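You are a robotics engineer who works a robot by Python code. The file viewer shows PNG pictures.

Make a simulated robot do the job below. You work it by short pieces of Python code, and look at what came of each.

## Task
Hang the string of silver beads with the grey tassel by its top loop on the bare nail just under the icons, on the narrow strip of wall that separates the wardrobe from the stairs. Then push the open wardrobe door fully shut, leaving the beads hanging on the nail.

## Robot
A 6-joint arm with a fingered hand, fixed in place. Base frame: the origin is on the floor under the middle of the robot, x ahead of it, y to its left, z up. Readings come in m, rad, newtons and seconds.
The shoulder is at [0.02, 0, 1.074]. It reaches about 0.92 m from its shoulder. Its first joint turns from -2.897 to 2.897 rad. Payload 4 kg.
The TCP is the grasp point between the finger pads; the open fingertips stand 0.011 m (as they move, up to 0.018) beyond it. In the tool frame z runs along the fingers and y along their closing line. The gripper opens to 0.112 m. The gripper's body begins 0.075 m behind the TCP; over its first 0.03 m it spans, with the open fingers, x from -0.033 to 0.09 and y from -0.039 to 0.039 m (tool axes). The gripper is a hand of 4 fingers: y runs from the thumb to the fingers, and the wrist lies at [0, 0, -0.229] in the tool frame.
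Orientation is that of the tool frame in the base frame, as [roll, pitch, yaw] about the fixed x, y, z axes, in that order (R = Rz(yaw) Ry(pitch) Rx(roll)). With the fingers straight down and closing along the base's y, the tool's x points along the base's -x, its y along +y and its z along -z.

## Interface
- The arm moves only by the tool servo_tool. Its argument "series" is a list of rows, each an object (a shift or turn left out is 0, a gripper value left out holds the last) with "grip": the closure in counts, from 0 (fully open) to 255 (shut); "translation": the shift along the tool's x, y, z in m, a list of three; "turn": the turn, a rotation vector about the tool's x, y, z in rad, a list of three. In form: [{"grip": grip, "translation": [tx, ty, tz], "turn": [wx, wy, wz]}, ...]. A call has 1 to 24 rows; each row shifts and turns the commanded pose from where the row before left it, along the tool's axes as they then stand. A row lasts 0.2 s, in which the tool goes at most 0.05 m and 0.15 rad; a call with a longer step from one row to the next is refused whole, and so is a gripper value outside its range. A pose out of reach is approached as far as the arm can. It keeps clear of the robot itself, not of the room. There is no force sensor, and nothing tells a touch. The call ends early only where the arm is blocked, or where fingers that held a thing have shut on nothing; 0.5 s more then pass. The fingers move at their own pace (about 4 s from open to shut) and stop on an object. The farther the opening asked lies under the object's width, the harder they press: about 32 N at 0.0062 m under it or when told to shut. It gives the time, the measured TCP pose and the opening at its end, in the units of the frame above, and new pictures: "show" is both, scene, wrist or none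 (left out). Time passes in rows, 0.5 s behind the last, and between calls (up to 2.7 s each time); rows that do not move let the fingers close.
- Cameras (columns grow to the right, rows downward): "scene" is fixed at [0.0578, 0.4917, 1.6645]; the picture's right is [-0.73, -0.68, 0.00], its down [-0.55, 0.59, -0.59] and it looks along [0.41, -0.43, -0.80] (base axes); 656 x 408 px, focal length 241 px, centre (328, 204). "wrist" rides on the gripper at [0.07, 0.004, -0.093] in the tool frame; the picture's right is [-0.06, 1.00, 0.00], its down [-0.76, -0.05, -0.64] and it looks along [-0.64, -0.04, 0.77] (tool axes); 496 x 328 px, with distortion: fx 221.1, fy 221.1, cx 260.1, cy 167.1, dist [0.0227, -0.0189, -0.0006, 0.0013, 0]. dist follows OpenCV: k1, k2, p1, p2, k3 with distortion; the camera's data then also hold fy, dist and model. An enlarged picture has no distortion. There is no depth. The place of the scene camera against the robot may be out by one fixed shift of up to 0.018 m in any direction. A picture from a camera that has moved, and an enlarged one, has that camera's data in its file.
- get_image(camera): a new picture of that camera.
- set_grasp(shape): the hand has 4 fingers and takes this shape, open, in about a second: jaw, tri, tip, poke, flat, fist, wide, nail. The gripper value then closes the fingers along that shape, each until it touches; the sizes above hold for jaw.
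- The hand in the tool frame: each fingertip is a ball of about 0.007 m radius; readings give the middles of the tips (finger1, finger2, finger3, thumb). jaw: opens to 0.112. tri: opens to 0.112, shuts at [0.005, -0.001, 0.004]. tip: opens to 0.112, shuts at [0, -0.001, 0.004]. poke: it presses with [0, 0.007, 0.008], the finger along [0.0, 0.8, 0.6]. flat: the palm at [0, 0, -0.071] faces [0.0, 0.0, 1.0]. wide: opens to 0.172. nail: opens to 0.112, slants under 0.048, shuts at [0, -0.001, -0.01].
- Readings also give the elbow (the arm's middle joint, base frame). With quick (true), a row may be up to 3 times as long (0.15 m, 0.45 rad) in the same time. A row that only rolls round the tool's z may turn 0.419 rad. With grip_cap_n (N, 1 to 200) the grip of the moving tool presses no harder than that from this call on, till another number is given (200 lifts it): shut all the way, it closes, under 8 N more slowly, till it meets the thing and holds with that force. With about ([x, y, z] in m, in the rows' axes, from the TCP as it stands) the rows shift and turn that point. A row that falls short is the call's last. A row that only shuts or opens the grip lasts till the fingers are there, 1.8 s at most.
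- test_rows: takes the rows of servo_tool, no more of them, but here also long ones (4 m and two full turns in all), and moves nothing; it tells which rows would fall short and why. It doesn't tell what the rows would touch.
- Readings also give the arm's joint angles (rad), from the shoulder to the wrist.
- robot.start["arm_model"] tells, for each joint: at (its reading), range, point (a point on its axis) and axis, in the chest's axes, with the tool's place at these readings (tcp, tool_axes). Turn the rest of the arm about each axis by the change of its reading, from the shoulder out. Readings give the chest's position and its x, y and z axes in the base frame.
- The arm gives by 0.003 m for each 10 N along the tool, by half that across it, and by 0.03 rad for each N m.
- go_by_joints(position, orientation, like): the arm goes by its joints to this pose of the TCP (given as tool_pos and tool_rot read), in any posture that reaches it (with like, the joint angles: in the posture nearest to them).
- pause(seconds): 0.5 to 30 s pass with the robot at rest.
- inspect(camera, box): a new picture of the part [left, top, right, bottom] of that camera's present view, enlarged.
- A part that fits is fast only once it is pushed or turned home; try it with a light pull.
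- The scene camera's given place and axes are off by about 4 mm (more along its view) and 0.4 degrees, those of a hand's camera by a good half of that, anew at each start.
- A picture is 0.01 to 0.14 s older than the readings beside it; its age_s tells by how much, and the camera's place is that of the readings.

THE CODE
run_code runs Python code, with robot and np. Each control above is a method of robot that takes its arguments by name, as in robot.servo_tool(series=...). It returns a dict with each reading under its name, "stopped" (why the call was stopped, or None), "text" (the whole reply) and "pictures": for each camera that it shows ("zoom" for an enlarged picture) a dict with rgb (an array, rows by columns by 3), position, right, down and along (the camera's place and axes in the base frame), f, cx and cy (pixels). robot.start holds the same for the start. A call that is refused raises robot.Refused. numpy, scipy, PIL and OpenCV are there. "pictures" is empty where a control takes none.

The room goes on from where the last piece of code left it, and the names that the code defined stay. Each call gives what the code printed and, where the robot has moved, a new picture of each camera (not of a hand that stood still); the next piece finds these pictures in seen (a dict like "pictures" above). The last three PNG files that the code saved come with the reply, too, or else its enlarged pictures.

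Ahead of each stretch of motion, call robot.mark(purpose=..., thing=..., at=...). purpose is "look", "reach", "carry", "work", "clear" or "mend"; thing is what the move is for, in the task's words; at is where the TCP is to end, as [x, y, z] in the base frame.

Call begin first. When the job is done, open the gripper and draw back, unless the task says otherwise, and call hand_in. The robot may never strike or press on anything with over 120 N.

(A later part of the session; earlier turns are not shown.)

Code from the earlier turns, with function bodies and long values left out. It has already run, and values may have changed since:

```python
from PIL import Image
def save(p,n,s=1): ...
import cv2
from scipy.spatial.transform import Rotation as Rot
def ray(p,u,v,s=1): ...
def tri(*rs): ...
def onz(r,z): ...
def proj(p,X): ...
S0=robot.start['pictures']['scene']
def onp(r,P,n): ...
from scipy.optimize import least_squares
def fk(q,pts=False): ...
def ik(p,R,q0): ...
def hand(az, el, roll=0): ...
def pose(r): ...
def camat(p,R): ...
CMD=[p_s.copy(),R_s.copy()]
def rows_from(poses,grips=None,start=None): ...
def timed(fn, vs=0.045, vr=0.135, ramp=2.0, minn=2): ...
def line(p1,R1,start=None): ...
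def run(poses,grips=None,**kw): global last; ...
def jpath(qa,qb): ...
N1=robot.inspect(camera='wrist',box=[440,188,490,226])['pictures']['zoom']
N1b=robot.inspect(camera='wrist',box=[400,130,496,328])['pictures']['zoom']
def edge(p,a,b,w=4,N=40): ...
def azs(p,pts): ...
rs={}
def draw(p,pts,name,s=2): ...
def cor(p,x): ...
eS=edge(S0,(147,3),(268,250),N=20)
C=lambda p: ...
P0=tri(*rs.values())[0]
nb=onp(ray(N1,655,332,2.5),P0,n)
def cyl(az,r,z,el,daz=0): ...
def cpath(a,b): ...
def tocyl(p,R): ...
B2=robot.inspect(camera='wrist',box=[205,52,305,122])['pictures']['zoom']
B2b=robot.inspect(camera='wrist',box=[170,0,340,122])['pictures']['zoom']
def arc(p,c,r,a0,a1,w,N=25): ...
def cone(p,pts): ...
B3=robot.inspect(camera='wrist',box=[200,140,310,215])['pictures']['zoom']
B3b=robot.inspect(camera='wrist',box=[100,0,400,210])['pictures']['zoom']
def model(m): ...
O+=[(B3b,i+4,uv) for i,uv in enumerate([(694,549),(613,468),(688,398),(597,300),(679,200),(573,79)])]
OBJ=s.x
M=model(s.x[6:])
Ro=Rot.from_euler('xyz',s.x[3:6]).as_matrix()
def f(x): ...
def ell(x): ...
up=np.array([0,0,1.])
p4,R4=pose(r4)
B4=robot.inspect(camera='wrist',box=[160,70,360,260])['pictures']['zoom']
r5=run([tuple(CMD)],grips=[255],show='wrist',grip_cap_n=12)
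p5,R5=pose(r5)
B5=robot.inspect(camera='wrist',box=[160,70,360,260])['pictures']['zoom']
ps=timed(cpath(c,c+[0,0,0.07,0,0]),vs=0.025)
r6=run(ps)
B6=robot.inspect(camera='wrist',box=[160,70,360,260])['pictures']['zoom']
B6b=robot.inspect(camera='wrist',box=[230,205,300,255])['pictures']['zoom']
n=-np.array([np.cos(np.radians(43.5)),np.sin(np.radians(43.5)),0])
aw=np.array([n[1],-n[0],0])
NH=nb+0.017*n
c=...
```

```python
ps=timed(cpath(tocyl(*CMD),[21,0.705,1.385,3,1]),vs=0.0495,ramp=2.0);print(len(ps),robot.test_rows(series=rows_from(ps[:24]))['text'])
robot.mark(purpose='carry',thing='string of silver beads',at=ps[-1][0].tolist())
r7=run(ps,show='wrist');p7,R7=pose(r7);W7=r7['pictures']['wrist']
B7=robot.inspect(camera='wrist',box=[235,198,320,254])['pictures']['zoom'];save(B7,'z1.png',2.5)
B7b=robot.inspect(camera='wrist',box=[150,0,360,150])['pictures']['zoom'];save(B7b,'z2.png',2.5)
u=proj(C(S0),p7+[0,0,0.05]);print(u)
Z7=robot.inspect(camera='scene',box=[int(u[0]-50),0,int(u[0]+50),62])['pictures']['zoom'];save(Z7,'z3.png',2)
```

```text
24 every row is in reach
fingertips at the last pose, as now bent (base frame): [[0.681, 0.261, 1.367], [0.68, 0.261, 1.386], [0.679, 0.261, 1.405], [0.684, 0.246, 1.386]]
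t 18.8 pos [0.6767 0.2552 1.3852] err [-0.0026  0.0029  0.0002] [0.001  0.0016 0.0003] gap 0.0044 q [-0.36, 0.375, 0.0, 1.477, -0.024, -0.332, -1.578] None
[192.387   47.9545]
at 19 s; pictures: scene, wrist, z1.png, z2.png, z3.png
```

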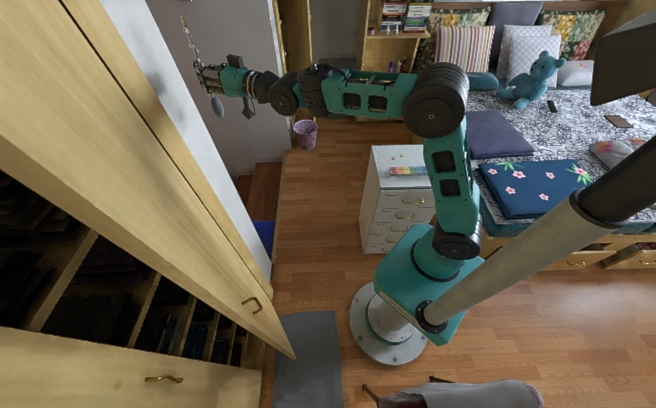

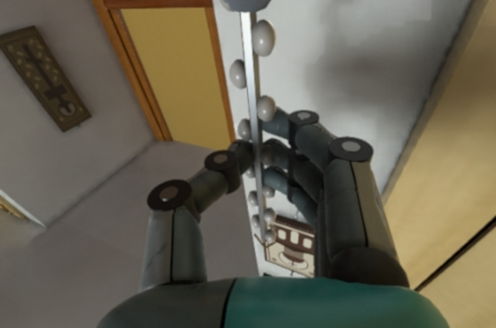

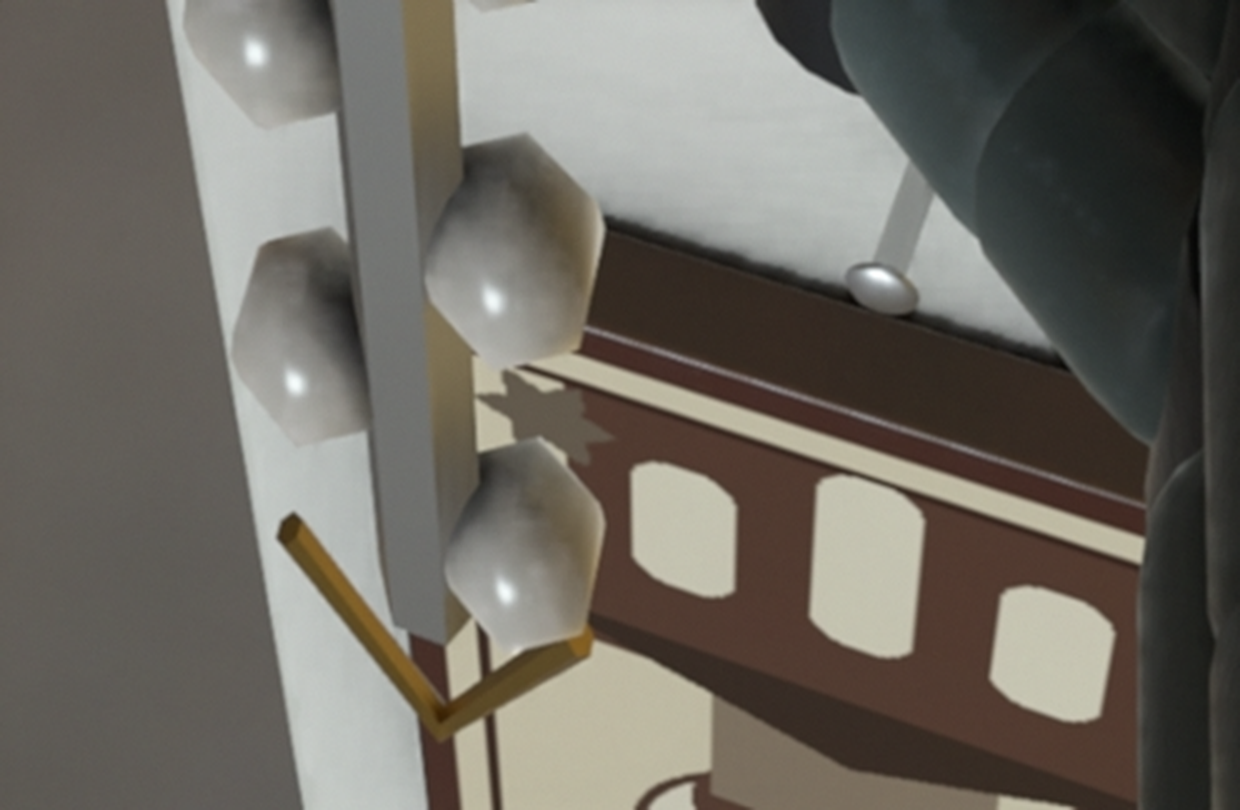

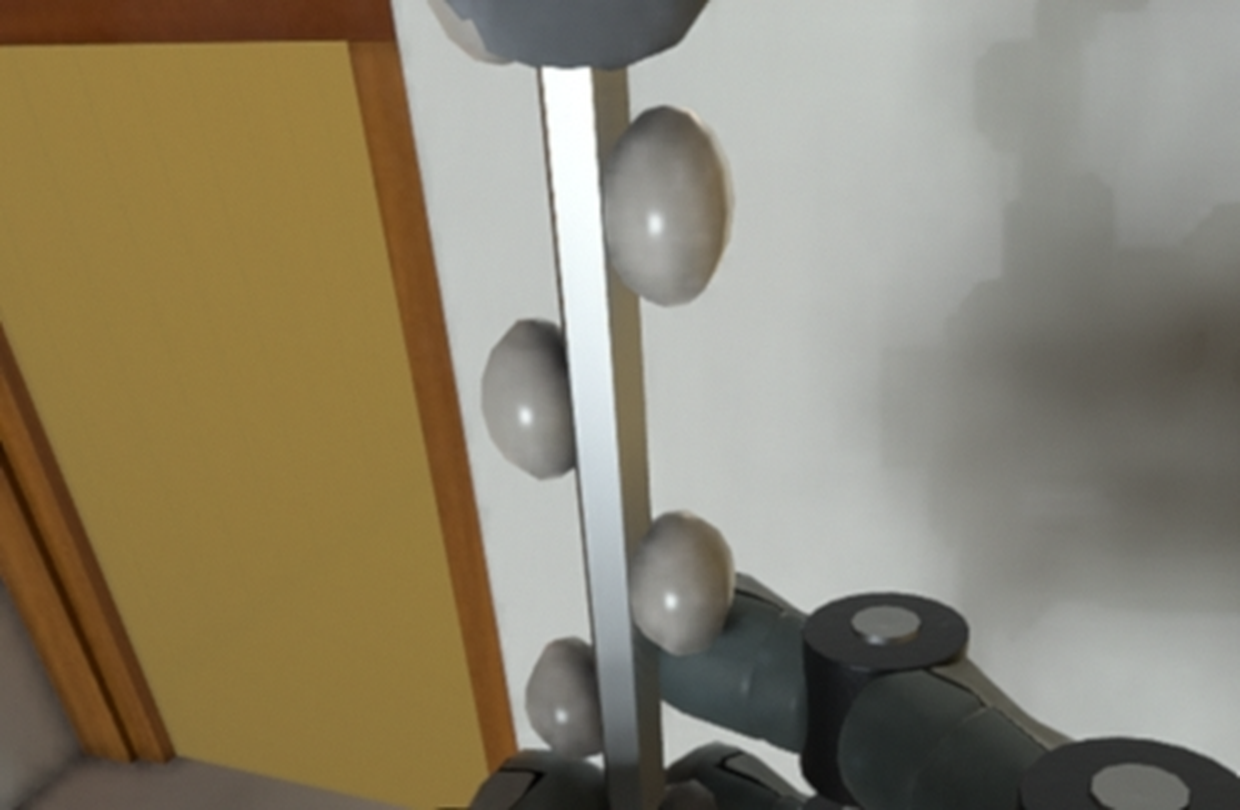

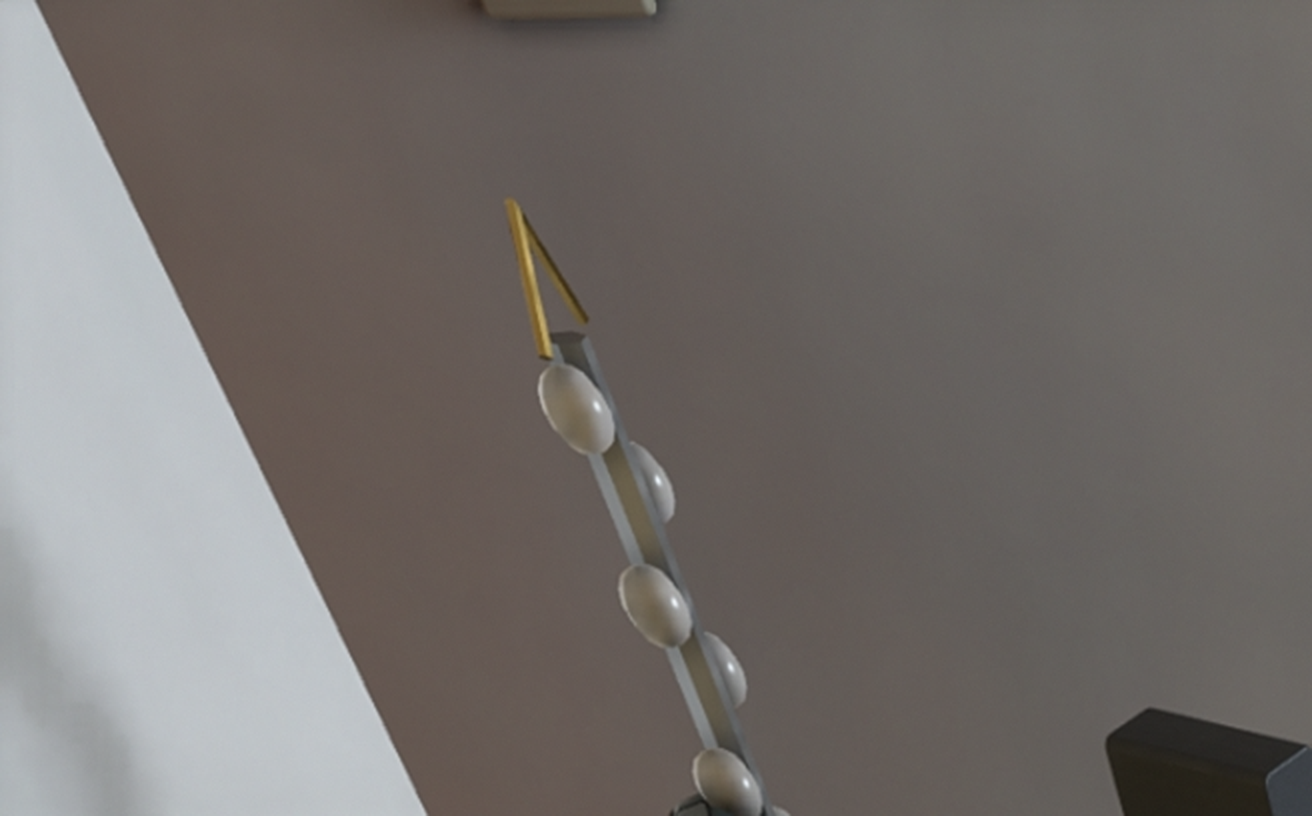

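```python
print('head',tri(ray(N1,605,446,2.5),ray(B7,882,288,2.5)));NH=tri(ray(N1,605,446,2.5),ray(B7,882,288,2.5),ray(B7,882,288,2.5),ray(B7,882,288,2.5))[0]
print('angle',np.degrees(np.arccos(ray(N1,605,446,2.5)[1]@ray(B7,882,288,2.5)[1])))
A=np.r_[azs(B7b,edge(B7b,(158,4),(204,295),N=10)),azs(B7,edge(B7,(67,4),(119,318),N=10))];print(A.round(2))
a_=np.radians(np.median(A));rs['W7']=(W7['position']*[1,1,0],np.array([np.cos(a_),np.sin(a_),0]))
a_=np.radians(np.median(azs(C(S0),eS)));rs['S']=(C(S0)['position']*[1,1,0],np.array([np.cos(a_),np.sin(a_),0]))
print('wall corner',tri(*rs.values()),tri(rs['W1'],rs['W7']))
T7=[robot.inspect(camera='wrist',box=b)['pictures']['zoom'] for b in ([0,15,120,140],[90,0,250,150],[0,170,110,250],[240,200,340,285])]
Image.fromarray(np.vstack([np.hstack([t['rgb'] for t in T7[:2]]),np.hstack([t['rgb'] for t in T7[2:]])])).resize((1984,1296),Image.LANCZOS).save('z1.png')
Z7b=robot.inspect(camera='scene',box=[165,50,265,122])['pictures']['zoom']
draw(C(Z7b),[p7+R7@np.array(t) for t in r7['fingertips']]+[W7['position']],'z2.png',2)
```

```text
head (array([0.7377, 0.3181, 1.5616]), [0.0001, 0.0001])
angle 22.70543774740659
[12.02 12.04 12.05 12.04 12.05 12.07 12.07 12.08 12.1  12.12 12.21 12.22
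 12.23 12.24 12.24 12.27 12.28 12.3  12.31 12.34]
wall corner (array([0.8049, 0.2685, 0.    ]), [0.0012, 0.0002, 0.0012, 0.0023]) (array([0.8116, 0.2723, 0.    ]), [0.0, 0.0])
at 19 s; pictures: z1.png, z2.png
```

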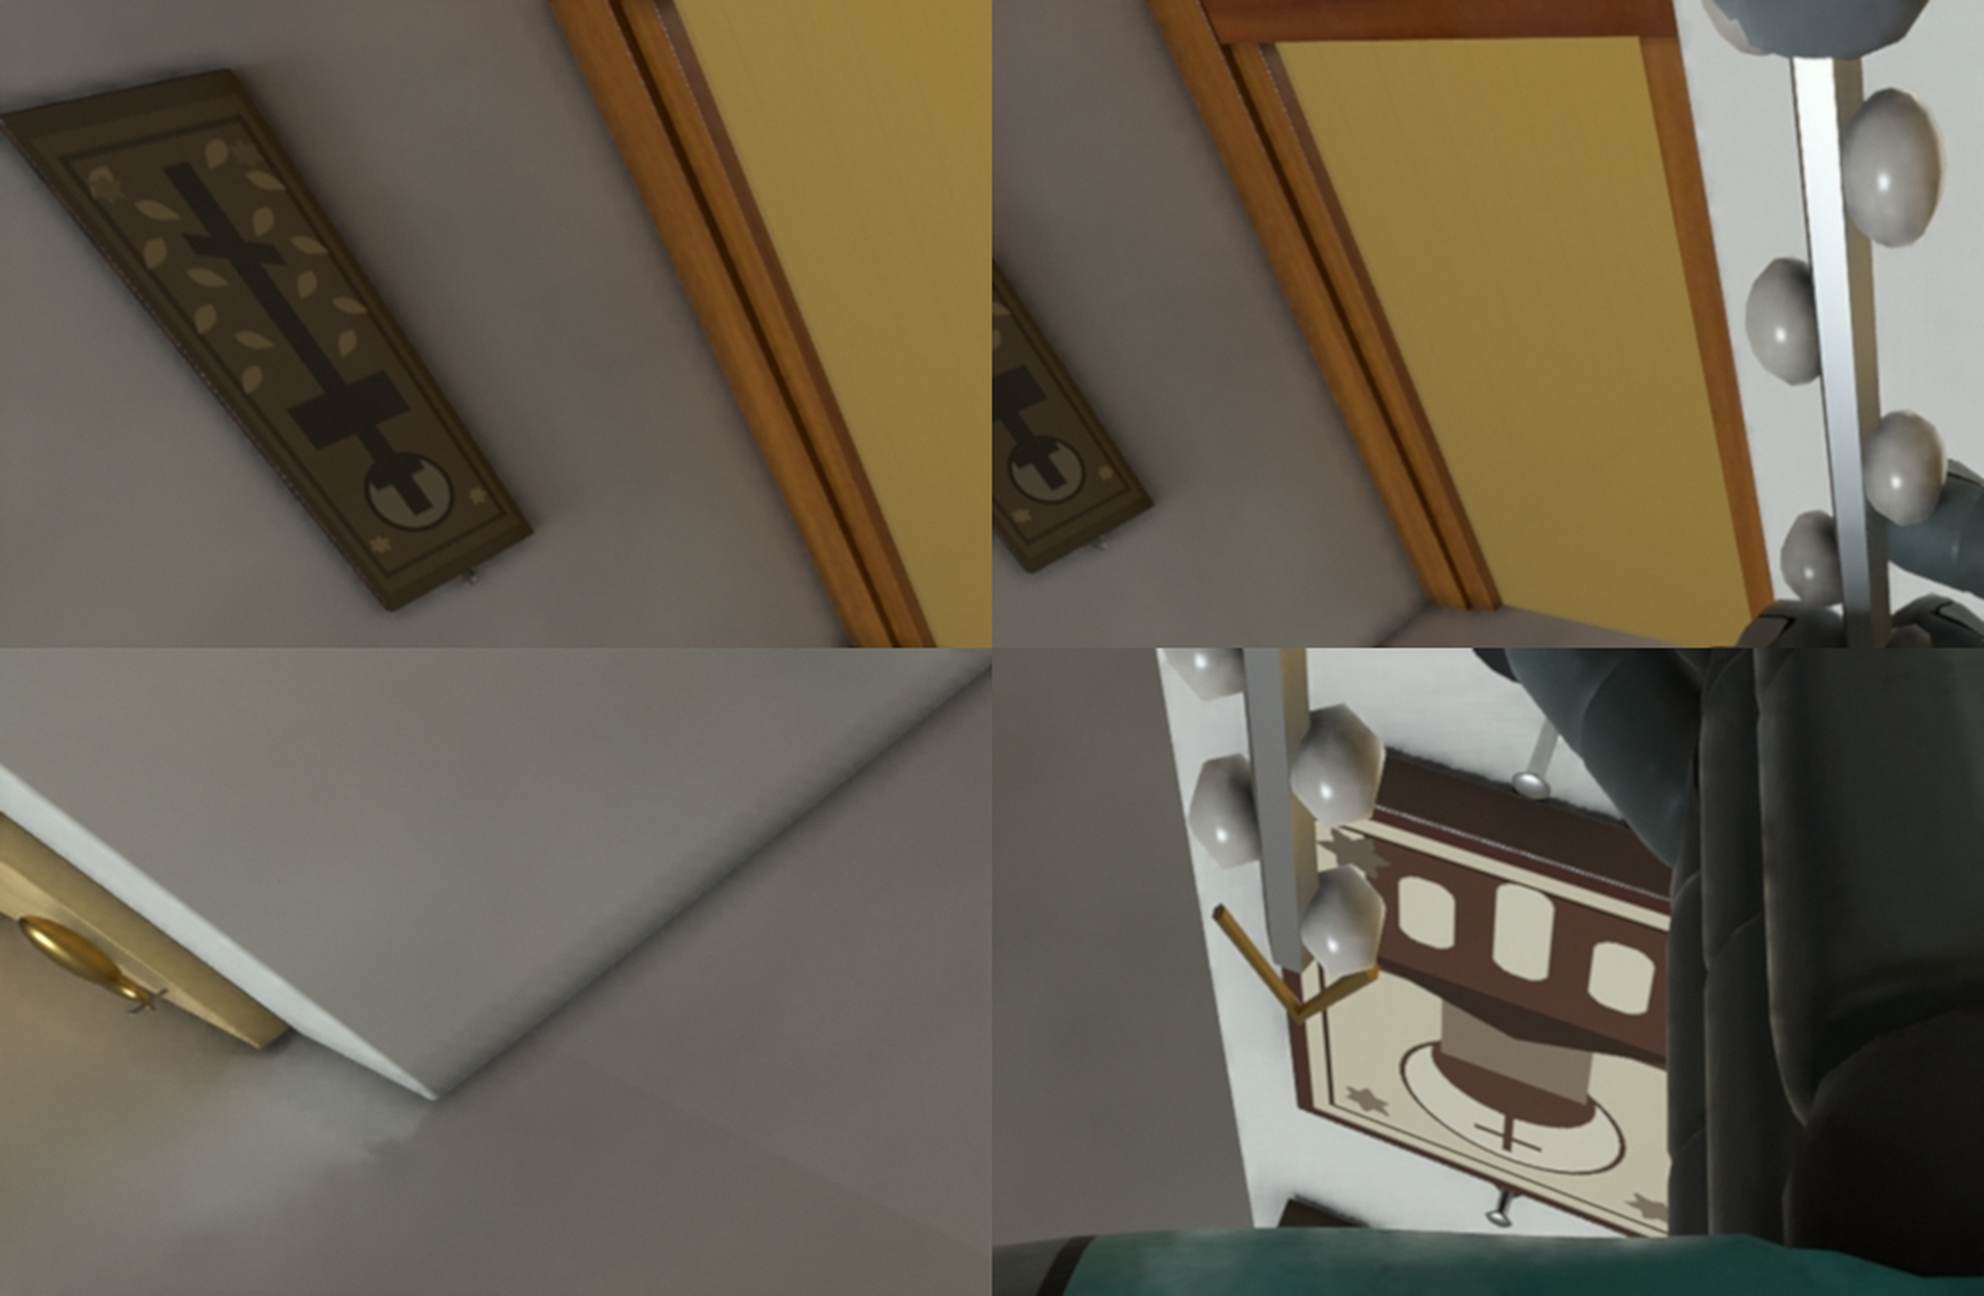

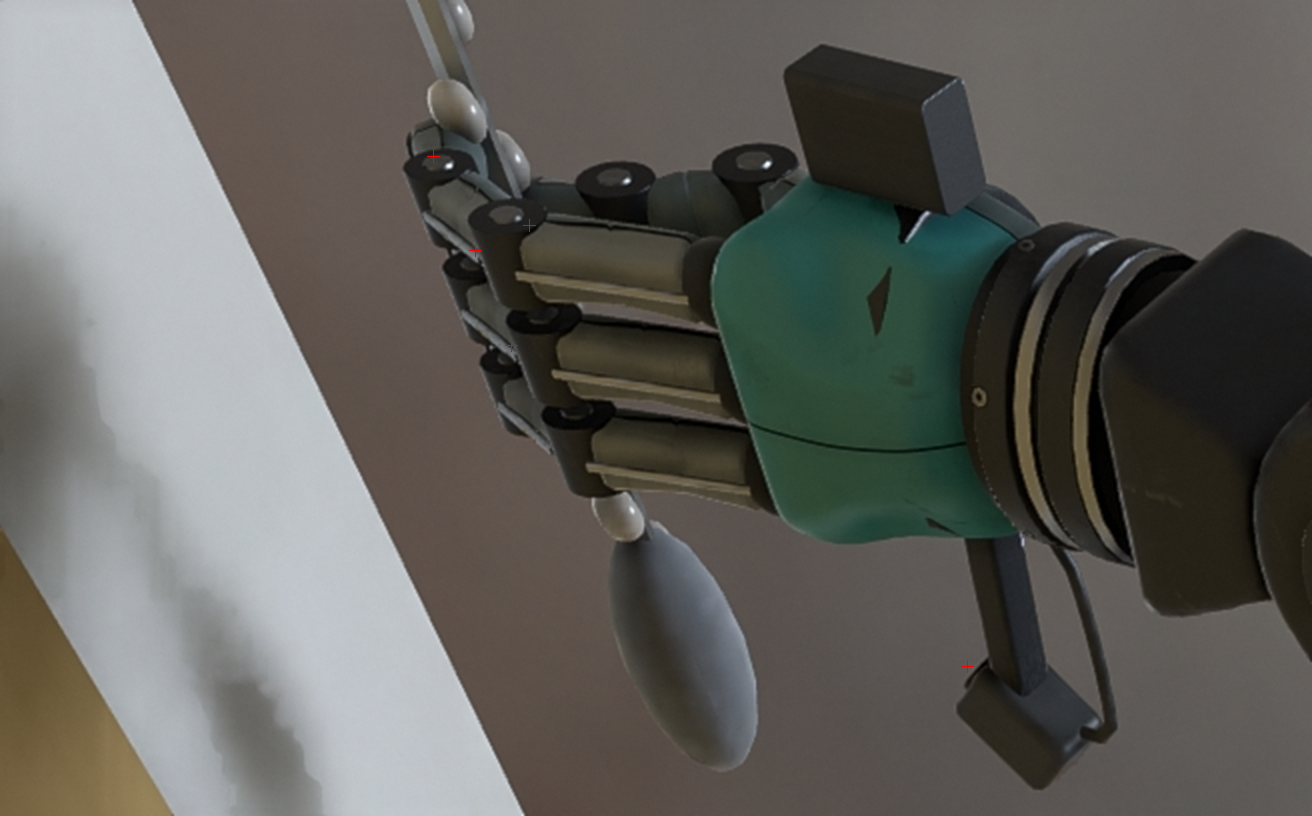

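```python
O3=[(p,k,uv,2.5) for p,k,uv in O]+[(B4,k,uv,3) for k,uv in {8:(779,190),7:(656,300),6:(792,432),5:(684,501),4:(801,607),3:(706,652),2:(808,741),1:(722,770),0:(813,847),'R':(713,841),'L':(836,882),'apex':(779,909)}.items()]]
def res(p,X,uv,s): return ((proj(p,X)+.5)*s-.5-np.array(uv))/(s*p['f'])*1000
vid=lambda p:0 if (p is B2 or p is B2b) else (1 if (p is B3 or p is B3b) else 2)
def f(x):
    M=model(x[6:11]);R=Rot.from_euler('xyz',x[3:6]).as_matrix();D=x[11:].reshape(3,6)
    return np.r_[np.concatenate([res(cor(p,D[vid(p)]),x[:3]+R@M[k],uv,s)/0.7 for p,k,uv,s in O3]),(D/np.r_[[.0004]*3,[.0015]*3]).ravel()]
s=least_squares(f,np.r_[OBJ,np.zeros(18)],x_scale=0.01);cov=np.linalg.inv(s.jac.T@s.jac)
print(s.x[:3],np.degrees(s.x[3:6]),s.x[6:11]*1000,np.sqrt(np.diag(cov))[6:11]*1000,np.std(s.fun));OBJ=s.x[:11];M=model(OBJ[6:]);Ro=Rot.from_euler('xyz',OBJ[3:6]).as_matrix()
print('before grasp, loop base in tool',R4.T@(OBJ[:3]-p4))
OW=[(B7,'R',(289,530)),(B7,'L',(581,645)),(B7,'apex',(441,726)),(B7,0,(526,545)),(B7,2,(515,251)),(B7,1,(315,336)),(B7b,10,(668,205)),(B7b,9,(541,398)),(B7b,8,(682,582)),(B7b,7,(575,697))]
OSc=[(Z7,'apex',(512,203)),(Z7,'L',(546,356)),(Z7,'R',(584,320)),(Z7,0,(576,409)),(Z7,2,(655,606)),(Z7b,4,(457,112)),(Z7b,10,(618,513))]
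Rto=np.array([[0,0,-1.],[0,1,0],[1,0,0]])
def inhand(x,k):
    v=Rto@Rot.from_euler('zyx',x[3:6]).as_matrix()@(M[k]*[1,x[6],1]);return x[:3]+v
def fw(x): return np.concatenate([res(p,p7+R7@inhand(x,k),uv,2.5) for p,k,uv in OW])
s=least_squares(fw,[-0.09,0,0.008,0.35,0,0,0.8],x_scale=0.01);IH=s.x;print(IH[:3],np.degrees(IH[3:6]),IH[6],s.fun.round(1))
for p,k,uv in OSc: print(k,res(C(p),p7+R7@inhand(IH,k),uv,2).round(1))
for k,a,b in [('apex',OW[2],OSc[0]),('L',OW[1],OSc[1]),('R',OW[0],OSc[2]),(0,OW[3],OSc[3]),(2,OW[4],OSc[4]),(10,OW[6],OSc[6])]:
    X,e=tri(ray(a[0],*a[2],2.5),ray(C(b[0]),*b[2],2));print(k,R7.T@(X-p7),e,inhand(IH,k))
```

```text
Traceback (most recent call last):
  File "code26", line 1
    O3=[(p,k,uv,2.5) for p,k,uv in O]+[(B4,k,uv,3) for k,uv in {8:(779,190),7:(656,300),6:(792,432),5:(684,501),4:(801,607),3:(706,652),2:(808,741),1:(722,770),0:(813,847),'R':(713,841),'L':(836,882),'apex':(779,909)}.items()]]
                                                                                                                                                                                                                                  ^
SyntaxError: unmatched ']'
at 19 s; pictures: none, as the robot has not moved
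```

```python
O3=[(p,k,uv,2.5) for p,k,uv in O]+[(B4,k,uv,3) for k,uv in {8:(779,190),7:(656,300),6:(792,432),5:(684,501),4:(801,607),3:(706,652),2:(808,741),1:(722,770),0:(813,847),'R':(713,841),'L':(836,882),'apex':(779,909)}.items()]
def res(p,X,uv,s): return ((proj(p,X)+.5)*s-.5-np.array(uv))/(s*p['f'])*1000
vid=lambda p:0 if (p is B2 or p is B2b) else (1 if (p is B3 or p is B3b) else 2)
def f(x):
    M=model(x[6:11]);R=Rot.from_euler('xyz',x[3:6]).as_matrix();D=x[11:].reshape(3,6)
    return np.r_[np.concatenate([res(cor(p,D[vid(p)]),x[:3]+R@M[k],uv,s)/0.7 for p,k,uv,s in O3]),(D/np.r_[[.0004]*3,[.0015]*3]).ravel()]
s=least_squares(f,np.r_[OBJ,np.zeros(18)],x_scale=0.01);cov=np.linalg.inv(s.jac.T@s.jac)
print(s.x[:3],np.degrees(s.x[3:6]),s.x[6:11]*1000,np.sqrt(np.diag(cov))[6:11]*1000,np.std(s.fun));OBJ=s.x[:11];M=model(OBJ[6:]);Ro=Rot.from_euler('xyz',OBJ[3:6]).as_matrix()
print('before grasp, loop base in tool',R4.T@(OBJ[:3]-p4))
OW=[(B7,'R',(289,530)),(B7,'L',(581,645)),(B7,'apex',(441,726)),(B7,0,(526,545)),(B7,2,(515,251)),(B7,1,(315,336)),(B7b,10,(668,205)),(B7b,9,(541,398)),(B7b,8,(682,582)),(B7b,7,(575,697))]
OSc=[(Z7,'apex',(512,203)),(Z7,'L',(546,356)),(Z7,'R',(584,320)),(Z7,0,(576,409)),(Z7,2,(655,606)),(Z7b,4,(457,112)),(Z7b,10,(618,513))]
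Rto=np.array([[0,0,-1.],[0,1,0],[1,0,0]])
def inhand(x,k):
    v=Rto@Rot.from_euler('zyx',x[3:6]).as_matrix()@(M[k]*[1,x[6],1]);return x[:3]+v
def fw(x): return np.concatenate([res(p,p7+R7@inhand(x,k),uv,2.5) for p,k,uv in OW])
s=least_squares(fw,[-0.09,0,0.008,0.35,0,0,0.8],x_scale=0.01);IH=s.x;print(IH[:3],np.degrees(IH[3:6]),IH[6],s.fun.round(1))
for p,k,uv in OSc: print(k,res(C(p),p7+R7@inhand(IH,k),uv,2).round(1))
for k,a,b in [('apex',OW[2],OSc[0]),('L',OW[1],OSc[1]),('R',OW[0],OSc[2]),(0,OW[3],OSc[3]),(2,OW[4],OSc[4]),(10,OW[6],OSc[6])]:
    X,e=tri(ray(a[0],*a[2],2.5),ray(C(b[0]),*b[2],2));print(k,R7.T@(X-p7),e,inhand(IH,k))
```

```text
[ 0.275  -0.5748  0.9726] [ -0.063   -0.0881 -44.1026] [13.6915  6.8922 10.6263 16.4556  8.0325] [0.0605 0.0389 0.073  0.1533 0.0993] 0.8953685713242124
before grasp, loop base in tool [-0.0911 -0.0011  0.0077]
[-0.0899 -0.0028  0.008 ] [24.5194  3.1386  0.6241] 0.8294135546155059 [ 0.8  0.4 -0.7 -0.9  0.7  0.2 -0.5  0.7 -0.4  0.2  0.5 -0.5  0.6  0.5
 -0.3 -0.7  0.2 -0.1 -0.9  0.1]
apex [-6.9  2.3]
L [-6.9  0.2]
R [-8.2 -0.5]
0 [-6.8  0.2]
2 [-6.9 -1. ]
4 [-7.  -1.5]
10 [-7.1 -3.6]
apex [-0.1064 -0.0044  0.0077] [0.0017, 0.0017] [-0.1063 -0.003   0.0089]
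L [-0.0896  0.0042  0.0027] [0.0014, 0.0014] [-0.0902  0.0052  0.0043]
R [-0.0886 -0.0121  0.0098] [0.0016, 0.0016] [-0.0896 -0.0109  0.0116]
0 [-0.0814  0.0014  0.0037] [0.0015, 0.0015] [-0.0821  0.0024  0.0052]
2 [-0.0536  0.0018  0.0018] [0.0013, 0.0013] [-0.0547  0.0027  0.0037]
10 [ 0.0556  0.0039 -0.0072] [0.0001, 0.0001] [ 0.0546  0.0039 -0.0023]
at 19 s; pictures: none, as the robot has not moved
```

```python
M['H']=np.array([0,0,0.0056]);HC=inhand(IH,'H');print(HC)
RH=hand(22.5,3.0)
def hang(d,dz=0,dl=0): return NH+d*n+[0,0,dz]+dl*aw-RH@HC,RH
pts=[]
for d in (0.04,0.035,0.03,0.025,0.02,0.015,0.01,0.005,0,-0.005,-0.009):
    p,R=hang(d);t=R.T@(NH-p);pts.append(p7+R7@t);q,e=ik(p,R,r7['joint angles']);print(d,p,q,round(e,4))
draw(B7,pts,'z1.png',2.5);print(aw)
# nail axis from the two views' planes
def pl(p,a,b): return np.cross(ray(p,*a,2.5)[1],ray(p,*b,2.5)[1])
ax=np.cross(pl(N1,(605,446),(655,332)),pl(B7,(882,288),(921,176)));ax/=np.linalg.norm(ax);print('nail axis',ax,np.degrees(np.arctan2(ax[1],ax[0])))
for P_ in (pl(N1,(605,446),(655,332)),pl(B7,(882,288),(921,176))):
    a=np.cross(P_,up);print(np.degrees(np.arctan2(a[1],a[0])))
print('head dia',np.linalg.norm(ray(B7,846,275,2.5)[1]-ray(B7,918,302,2.5)[1])*np.linalg.norm(NH-B7['position']))
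```

```text
[-0.0955 -0.0029  0.0083]
0.04 [0.7046 0.2919 1.4658] [-0.4118  0.4915  0.      1.0202  0.0191  0.0068 -1.572 ] 0.0
0.035 [0.7082 0.2954 1.4658] [-0.4157  0.5082  0.      0.9912  0.0229  0.019  -1.5725] 0.0
0.03 [0.7118 0.2988 1.4658] [-0.4195  0.5254  0.      0.9611  0.0267  0.032  -1.5731] 0.0
0.025 [0.7155 0.3022 1.4658] [-0.4231  0.5432  0.      0.9295  0.0304  0.0457 -1.5738] 0.0
0.02 [0.7191 0.3057 1.4658] [-0.4268  0.5616  0.      0.8964  0.034   0.0604 -1.5747] 0.0
0.015 [0.7227 0.3091 1.4658] [-0.4303  0.5808  0.      0.8616  0.0376  0.0761 -1.5757] 0.0
0.01 [0.7263 0.3126 1.4658] [-0.4338  0.6008  0.      0.8246  0.0412  0.0929 -1.5768] 0.0
0.005 [0.73   0.316  1.4658] [-0.4372  0.6219  0.      0.7852  0.0447  0.1112 -1.5781] 0.0
0 [0.7336 0.3195 1.4658] [-0.4406  0.6444  0.      0.7427  0.0482  0.1312 -1.5797] 0.0
-0.005 [0.7372 0.3229 1.4658] [-0.4438  0.6684  0.      0.6963  0.0516  0.1534 -1.5814] 0.0
-0.009 [0.7401 0.3257 1.4658] [-0.4464  0.6893  0.      0.6557  0.0545  0.1732 -1.5831] 0.0
[-0.6884  0.7254  0.    ]
nail axis [0.7112 0.7029 0.0081] 44.662023231443555
44.604878029895936
44.72902083634622
head dia 0.0068600763036551155
at 19 s; pictures: z1.png
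```

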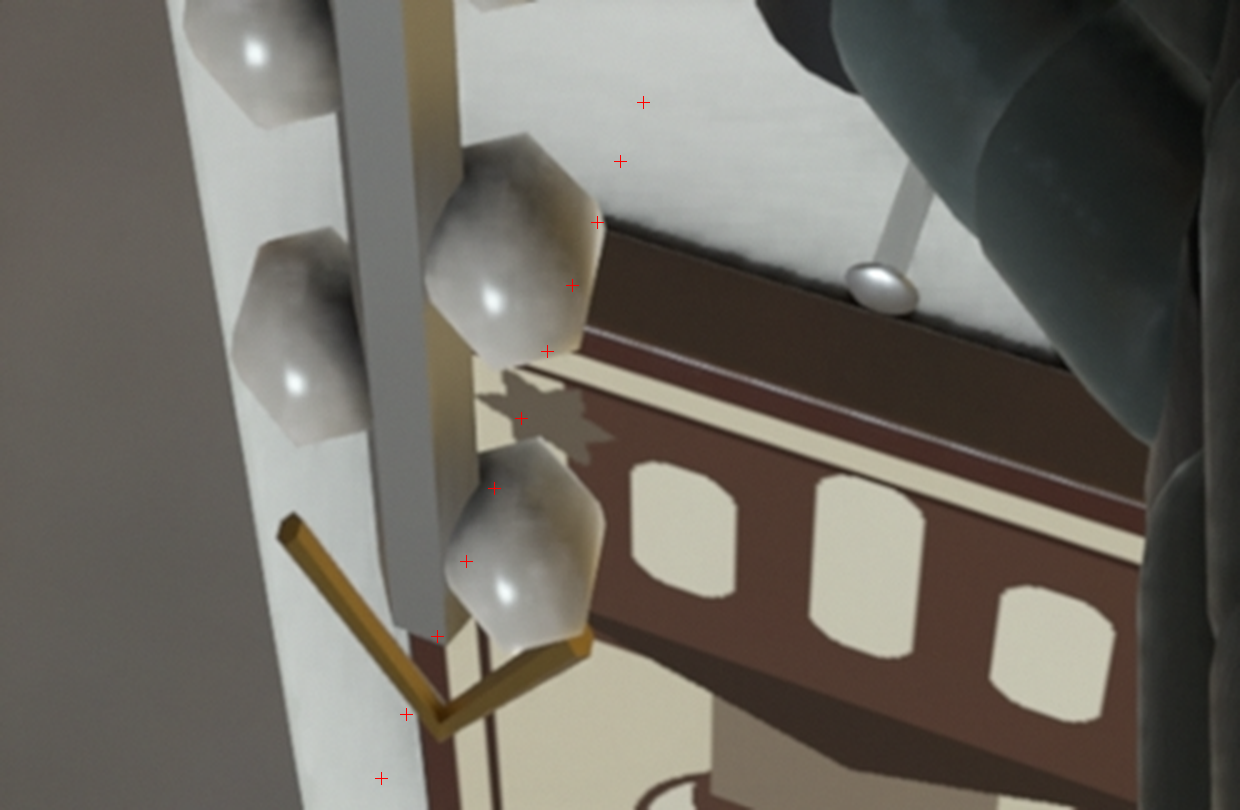

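```python
n=-np.array([np.cos(np.radians(44.3)),np.sin(np.radians(44.3)),0]);aw=np.array([n[1],-n[0],0])
OFF=0.5*(p7-CMD[0])
p,R=hang(0.039);ps=timed(line(p-OFF,R),vs=0.028)
robot.mark(purpose='carry',thing='string of silver beads',at=p.tolist())
r8=run(ps,show='wrist');p8,R8=pose(r8);W8=r8['pictures']['wrist'];print(p8-p)
B8=robot.inspect(camera='wrist',box=[230,193,320,253])['pictures']['zoom'];draw(B8,[NH],'z1.png',2.5)
T8=[robot.inspect(camera='wrist',box=b)['pictures']['zoom'] for b in ([0,0,120,125],[80,0,240,150],[0,170,110,250],[225,190,325,280])]
Image.fromarray(np.vstack([np.hstack([t['rgb'] for t in T8[:2]]),np.hstack([t['rgb'] for t in T8[2:]])])).resize((1984,1296),Image.LANCZOS).save('z2.png')
```

```text
t 20.2 pos [0.705  0.2929 1.4671] err [-0.002   0.0021  0.0014] [ 0.0027  0.0016 -0.    ] gap 0.0045 q [-0.412, 0.497, 0.0, 1.009, 0.021, 0.014, -1.573] None
[-0.0007  0.0007  0.0013]
at 20 s; pictures: scene, wrist, z1.png, z2.png
```

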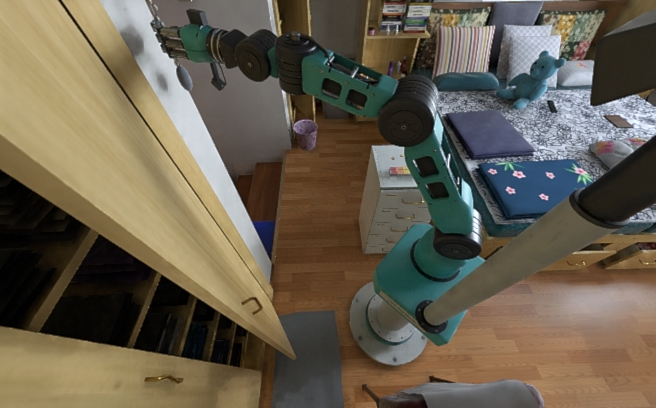

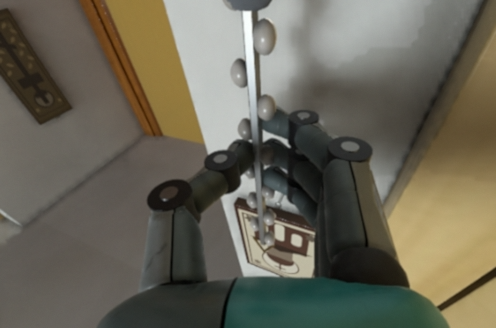

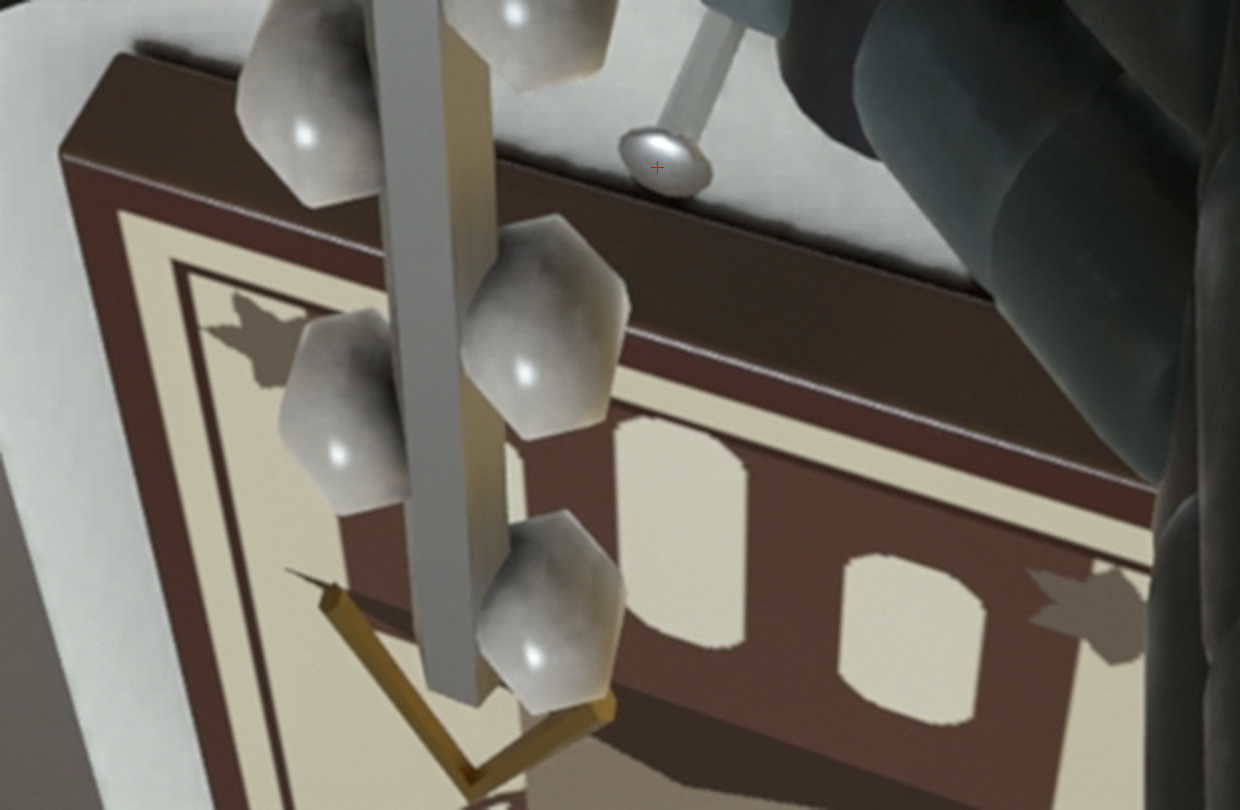

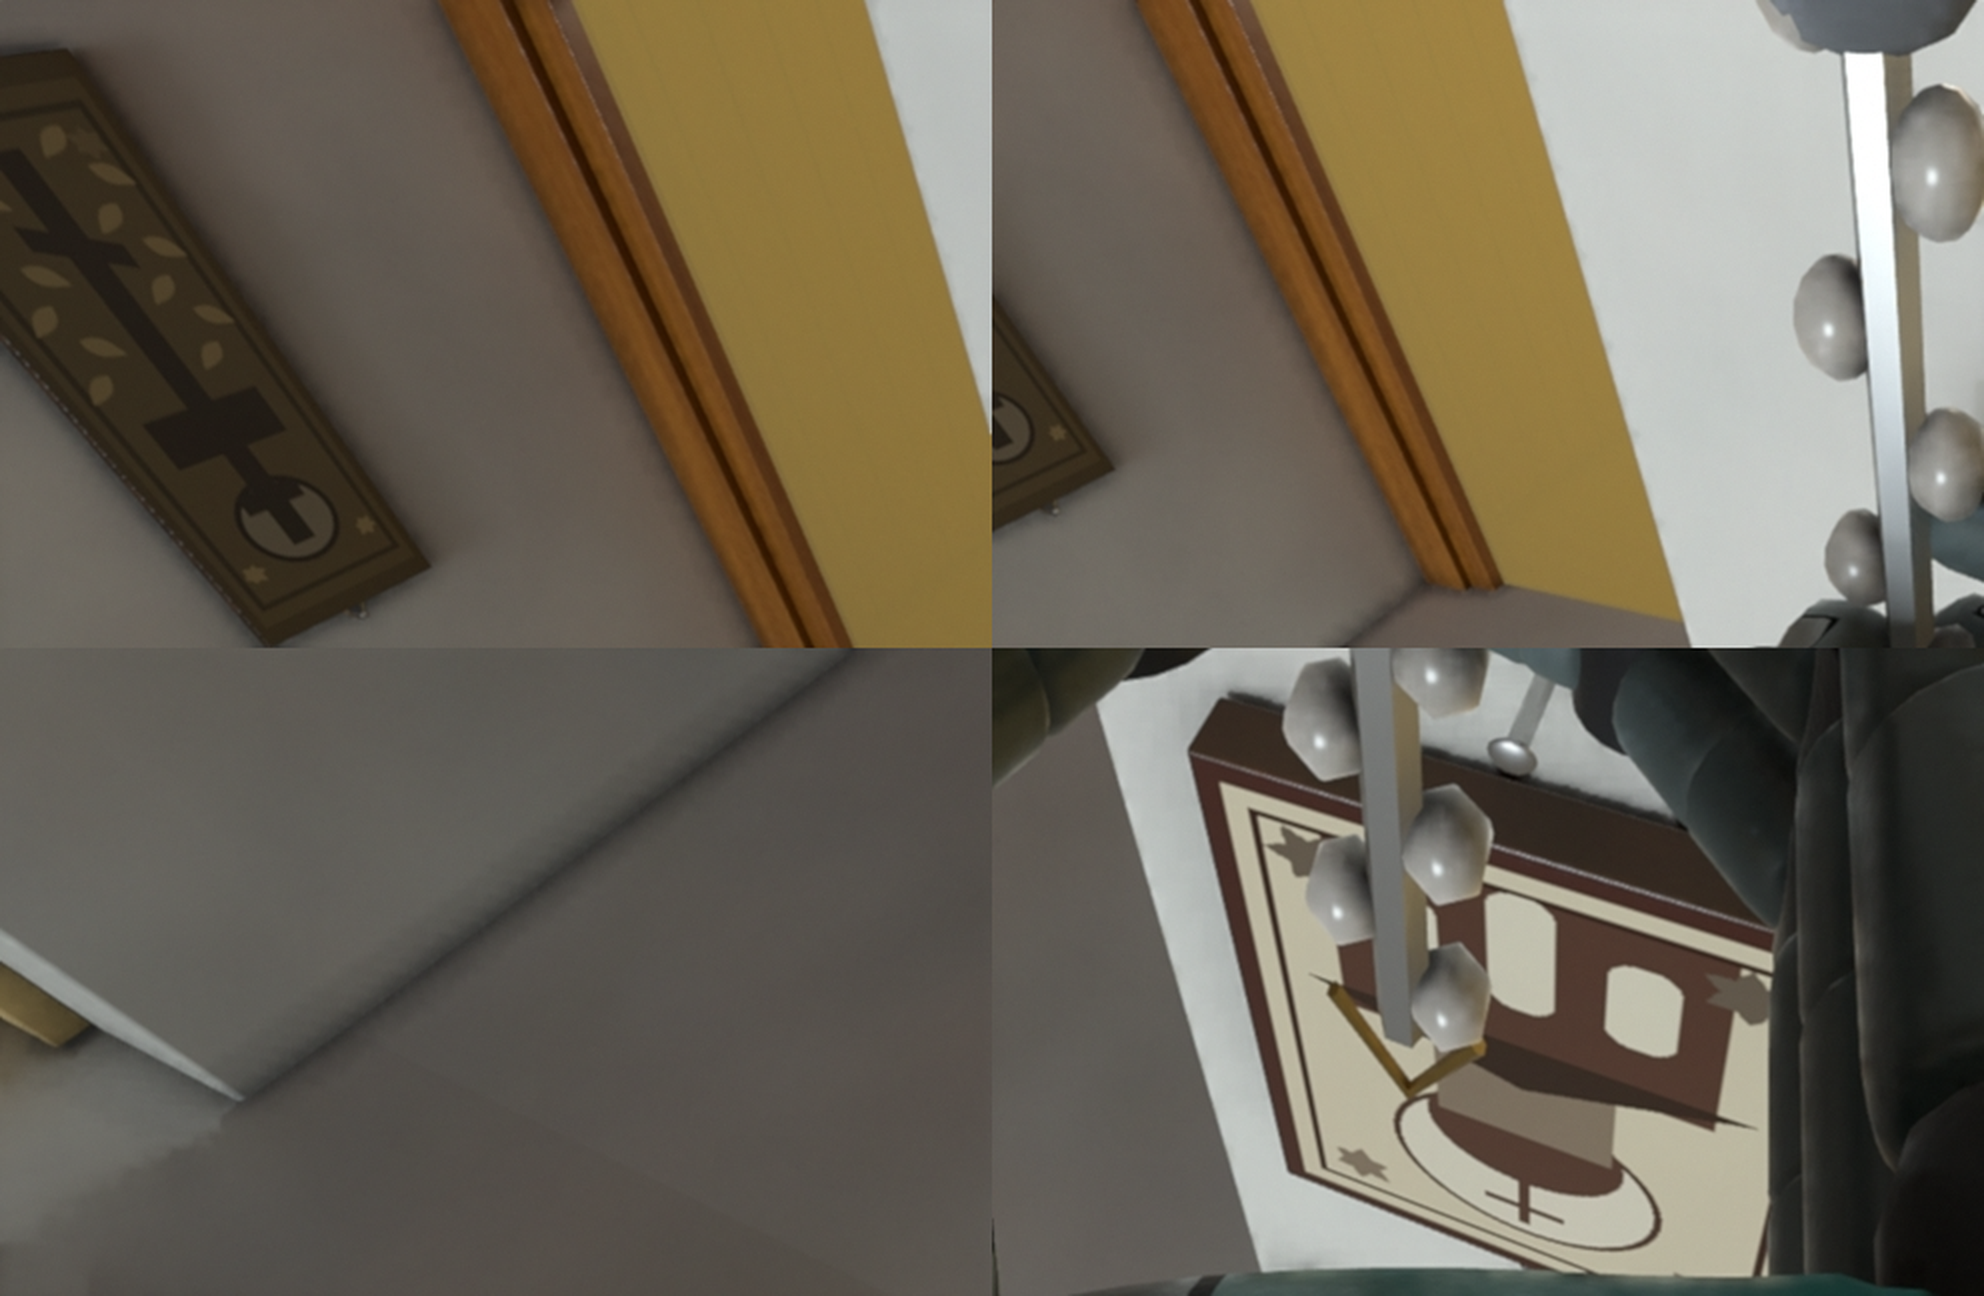

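```python
IC=tri(ray(B7,1052,654,2.5),ray(B8,912,640,2.5),ray(N1b,942,424,2.5));print(IC,(IC[0]-NH)@n);IC=IC[0]
ICO=NH+((IC-NH)@n)*n
RES=0.0002
gu,gv=np.meshgrid(np.arange(-0.06,0.06,RES),np.arange(0.16,0.015,-RES))
GRID=ICO+(-gu[...,None])*aw+gv[...,None]*up
def rect(p,G=None):
    q=(GRID if G is None else G)-p['position'];zc=q@p['along']
    return cv2.remap(p['rgb'],(p['cx']+p['f']*(q@p['right'])/zc).astype('f4'),(p['cy']+p['f']*(q@p['down'])/zc).astype('f4'),cv2.INTER_CUBIC)
RI={1:rect(N1b),7:rect(T7[3]),8:rect(T8[3])}
Image.fromarray(np.hstack(list(RI.values()))).save('z1.png')
B8b=robot.inspect(camera='wrist',box=[150,0,360,150])['pictures']['zoom'];save(B8b,'z2.png',2.5)
```

```text
(array([0.7266, 0.3349, 1.6215]), [0.0004, 0.0005, 0.0004]) -0.0037631731233598955
at 20 s; pictures: z1.png, z2.png
```

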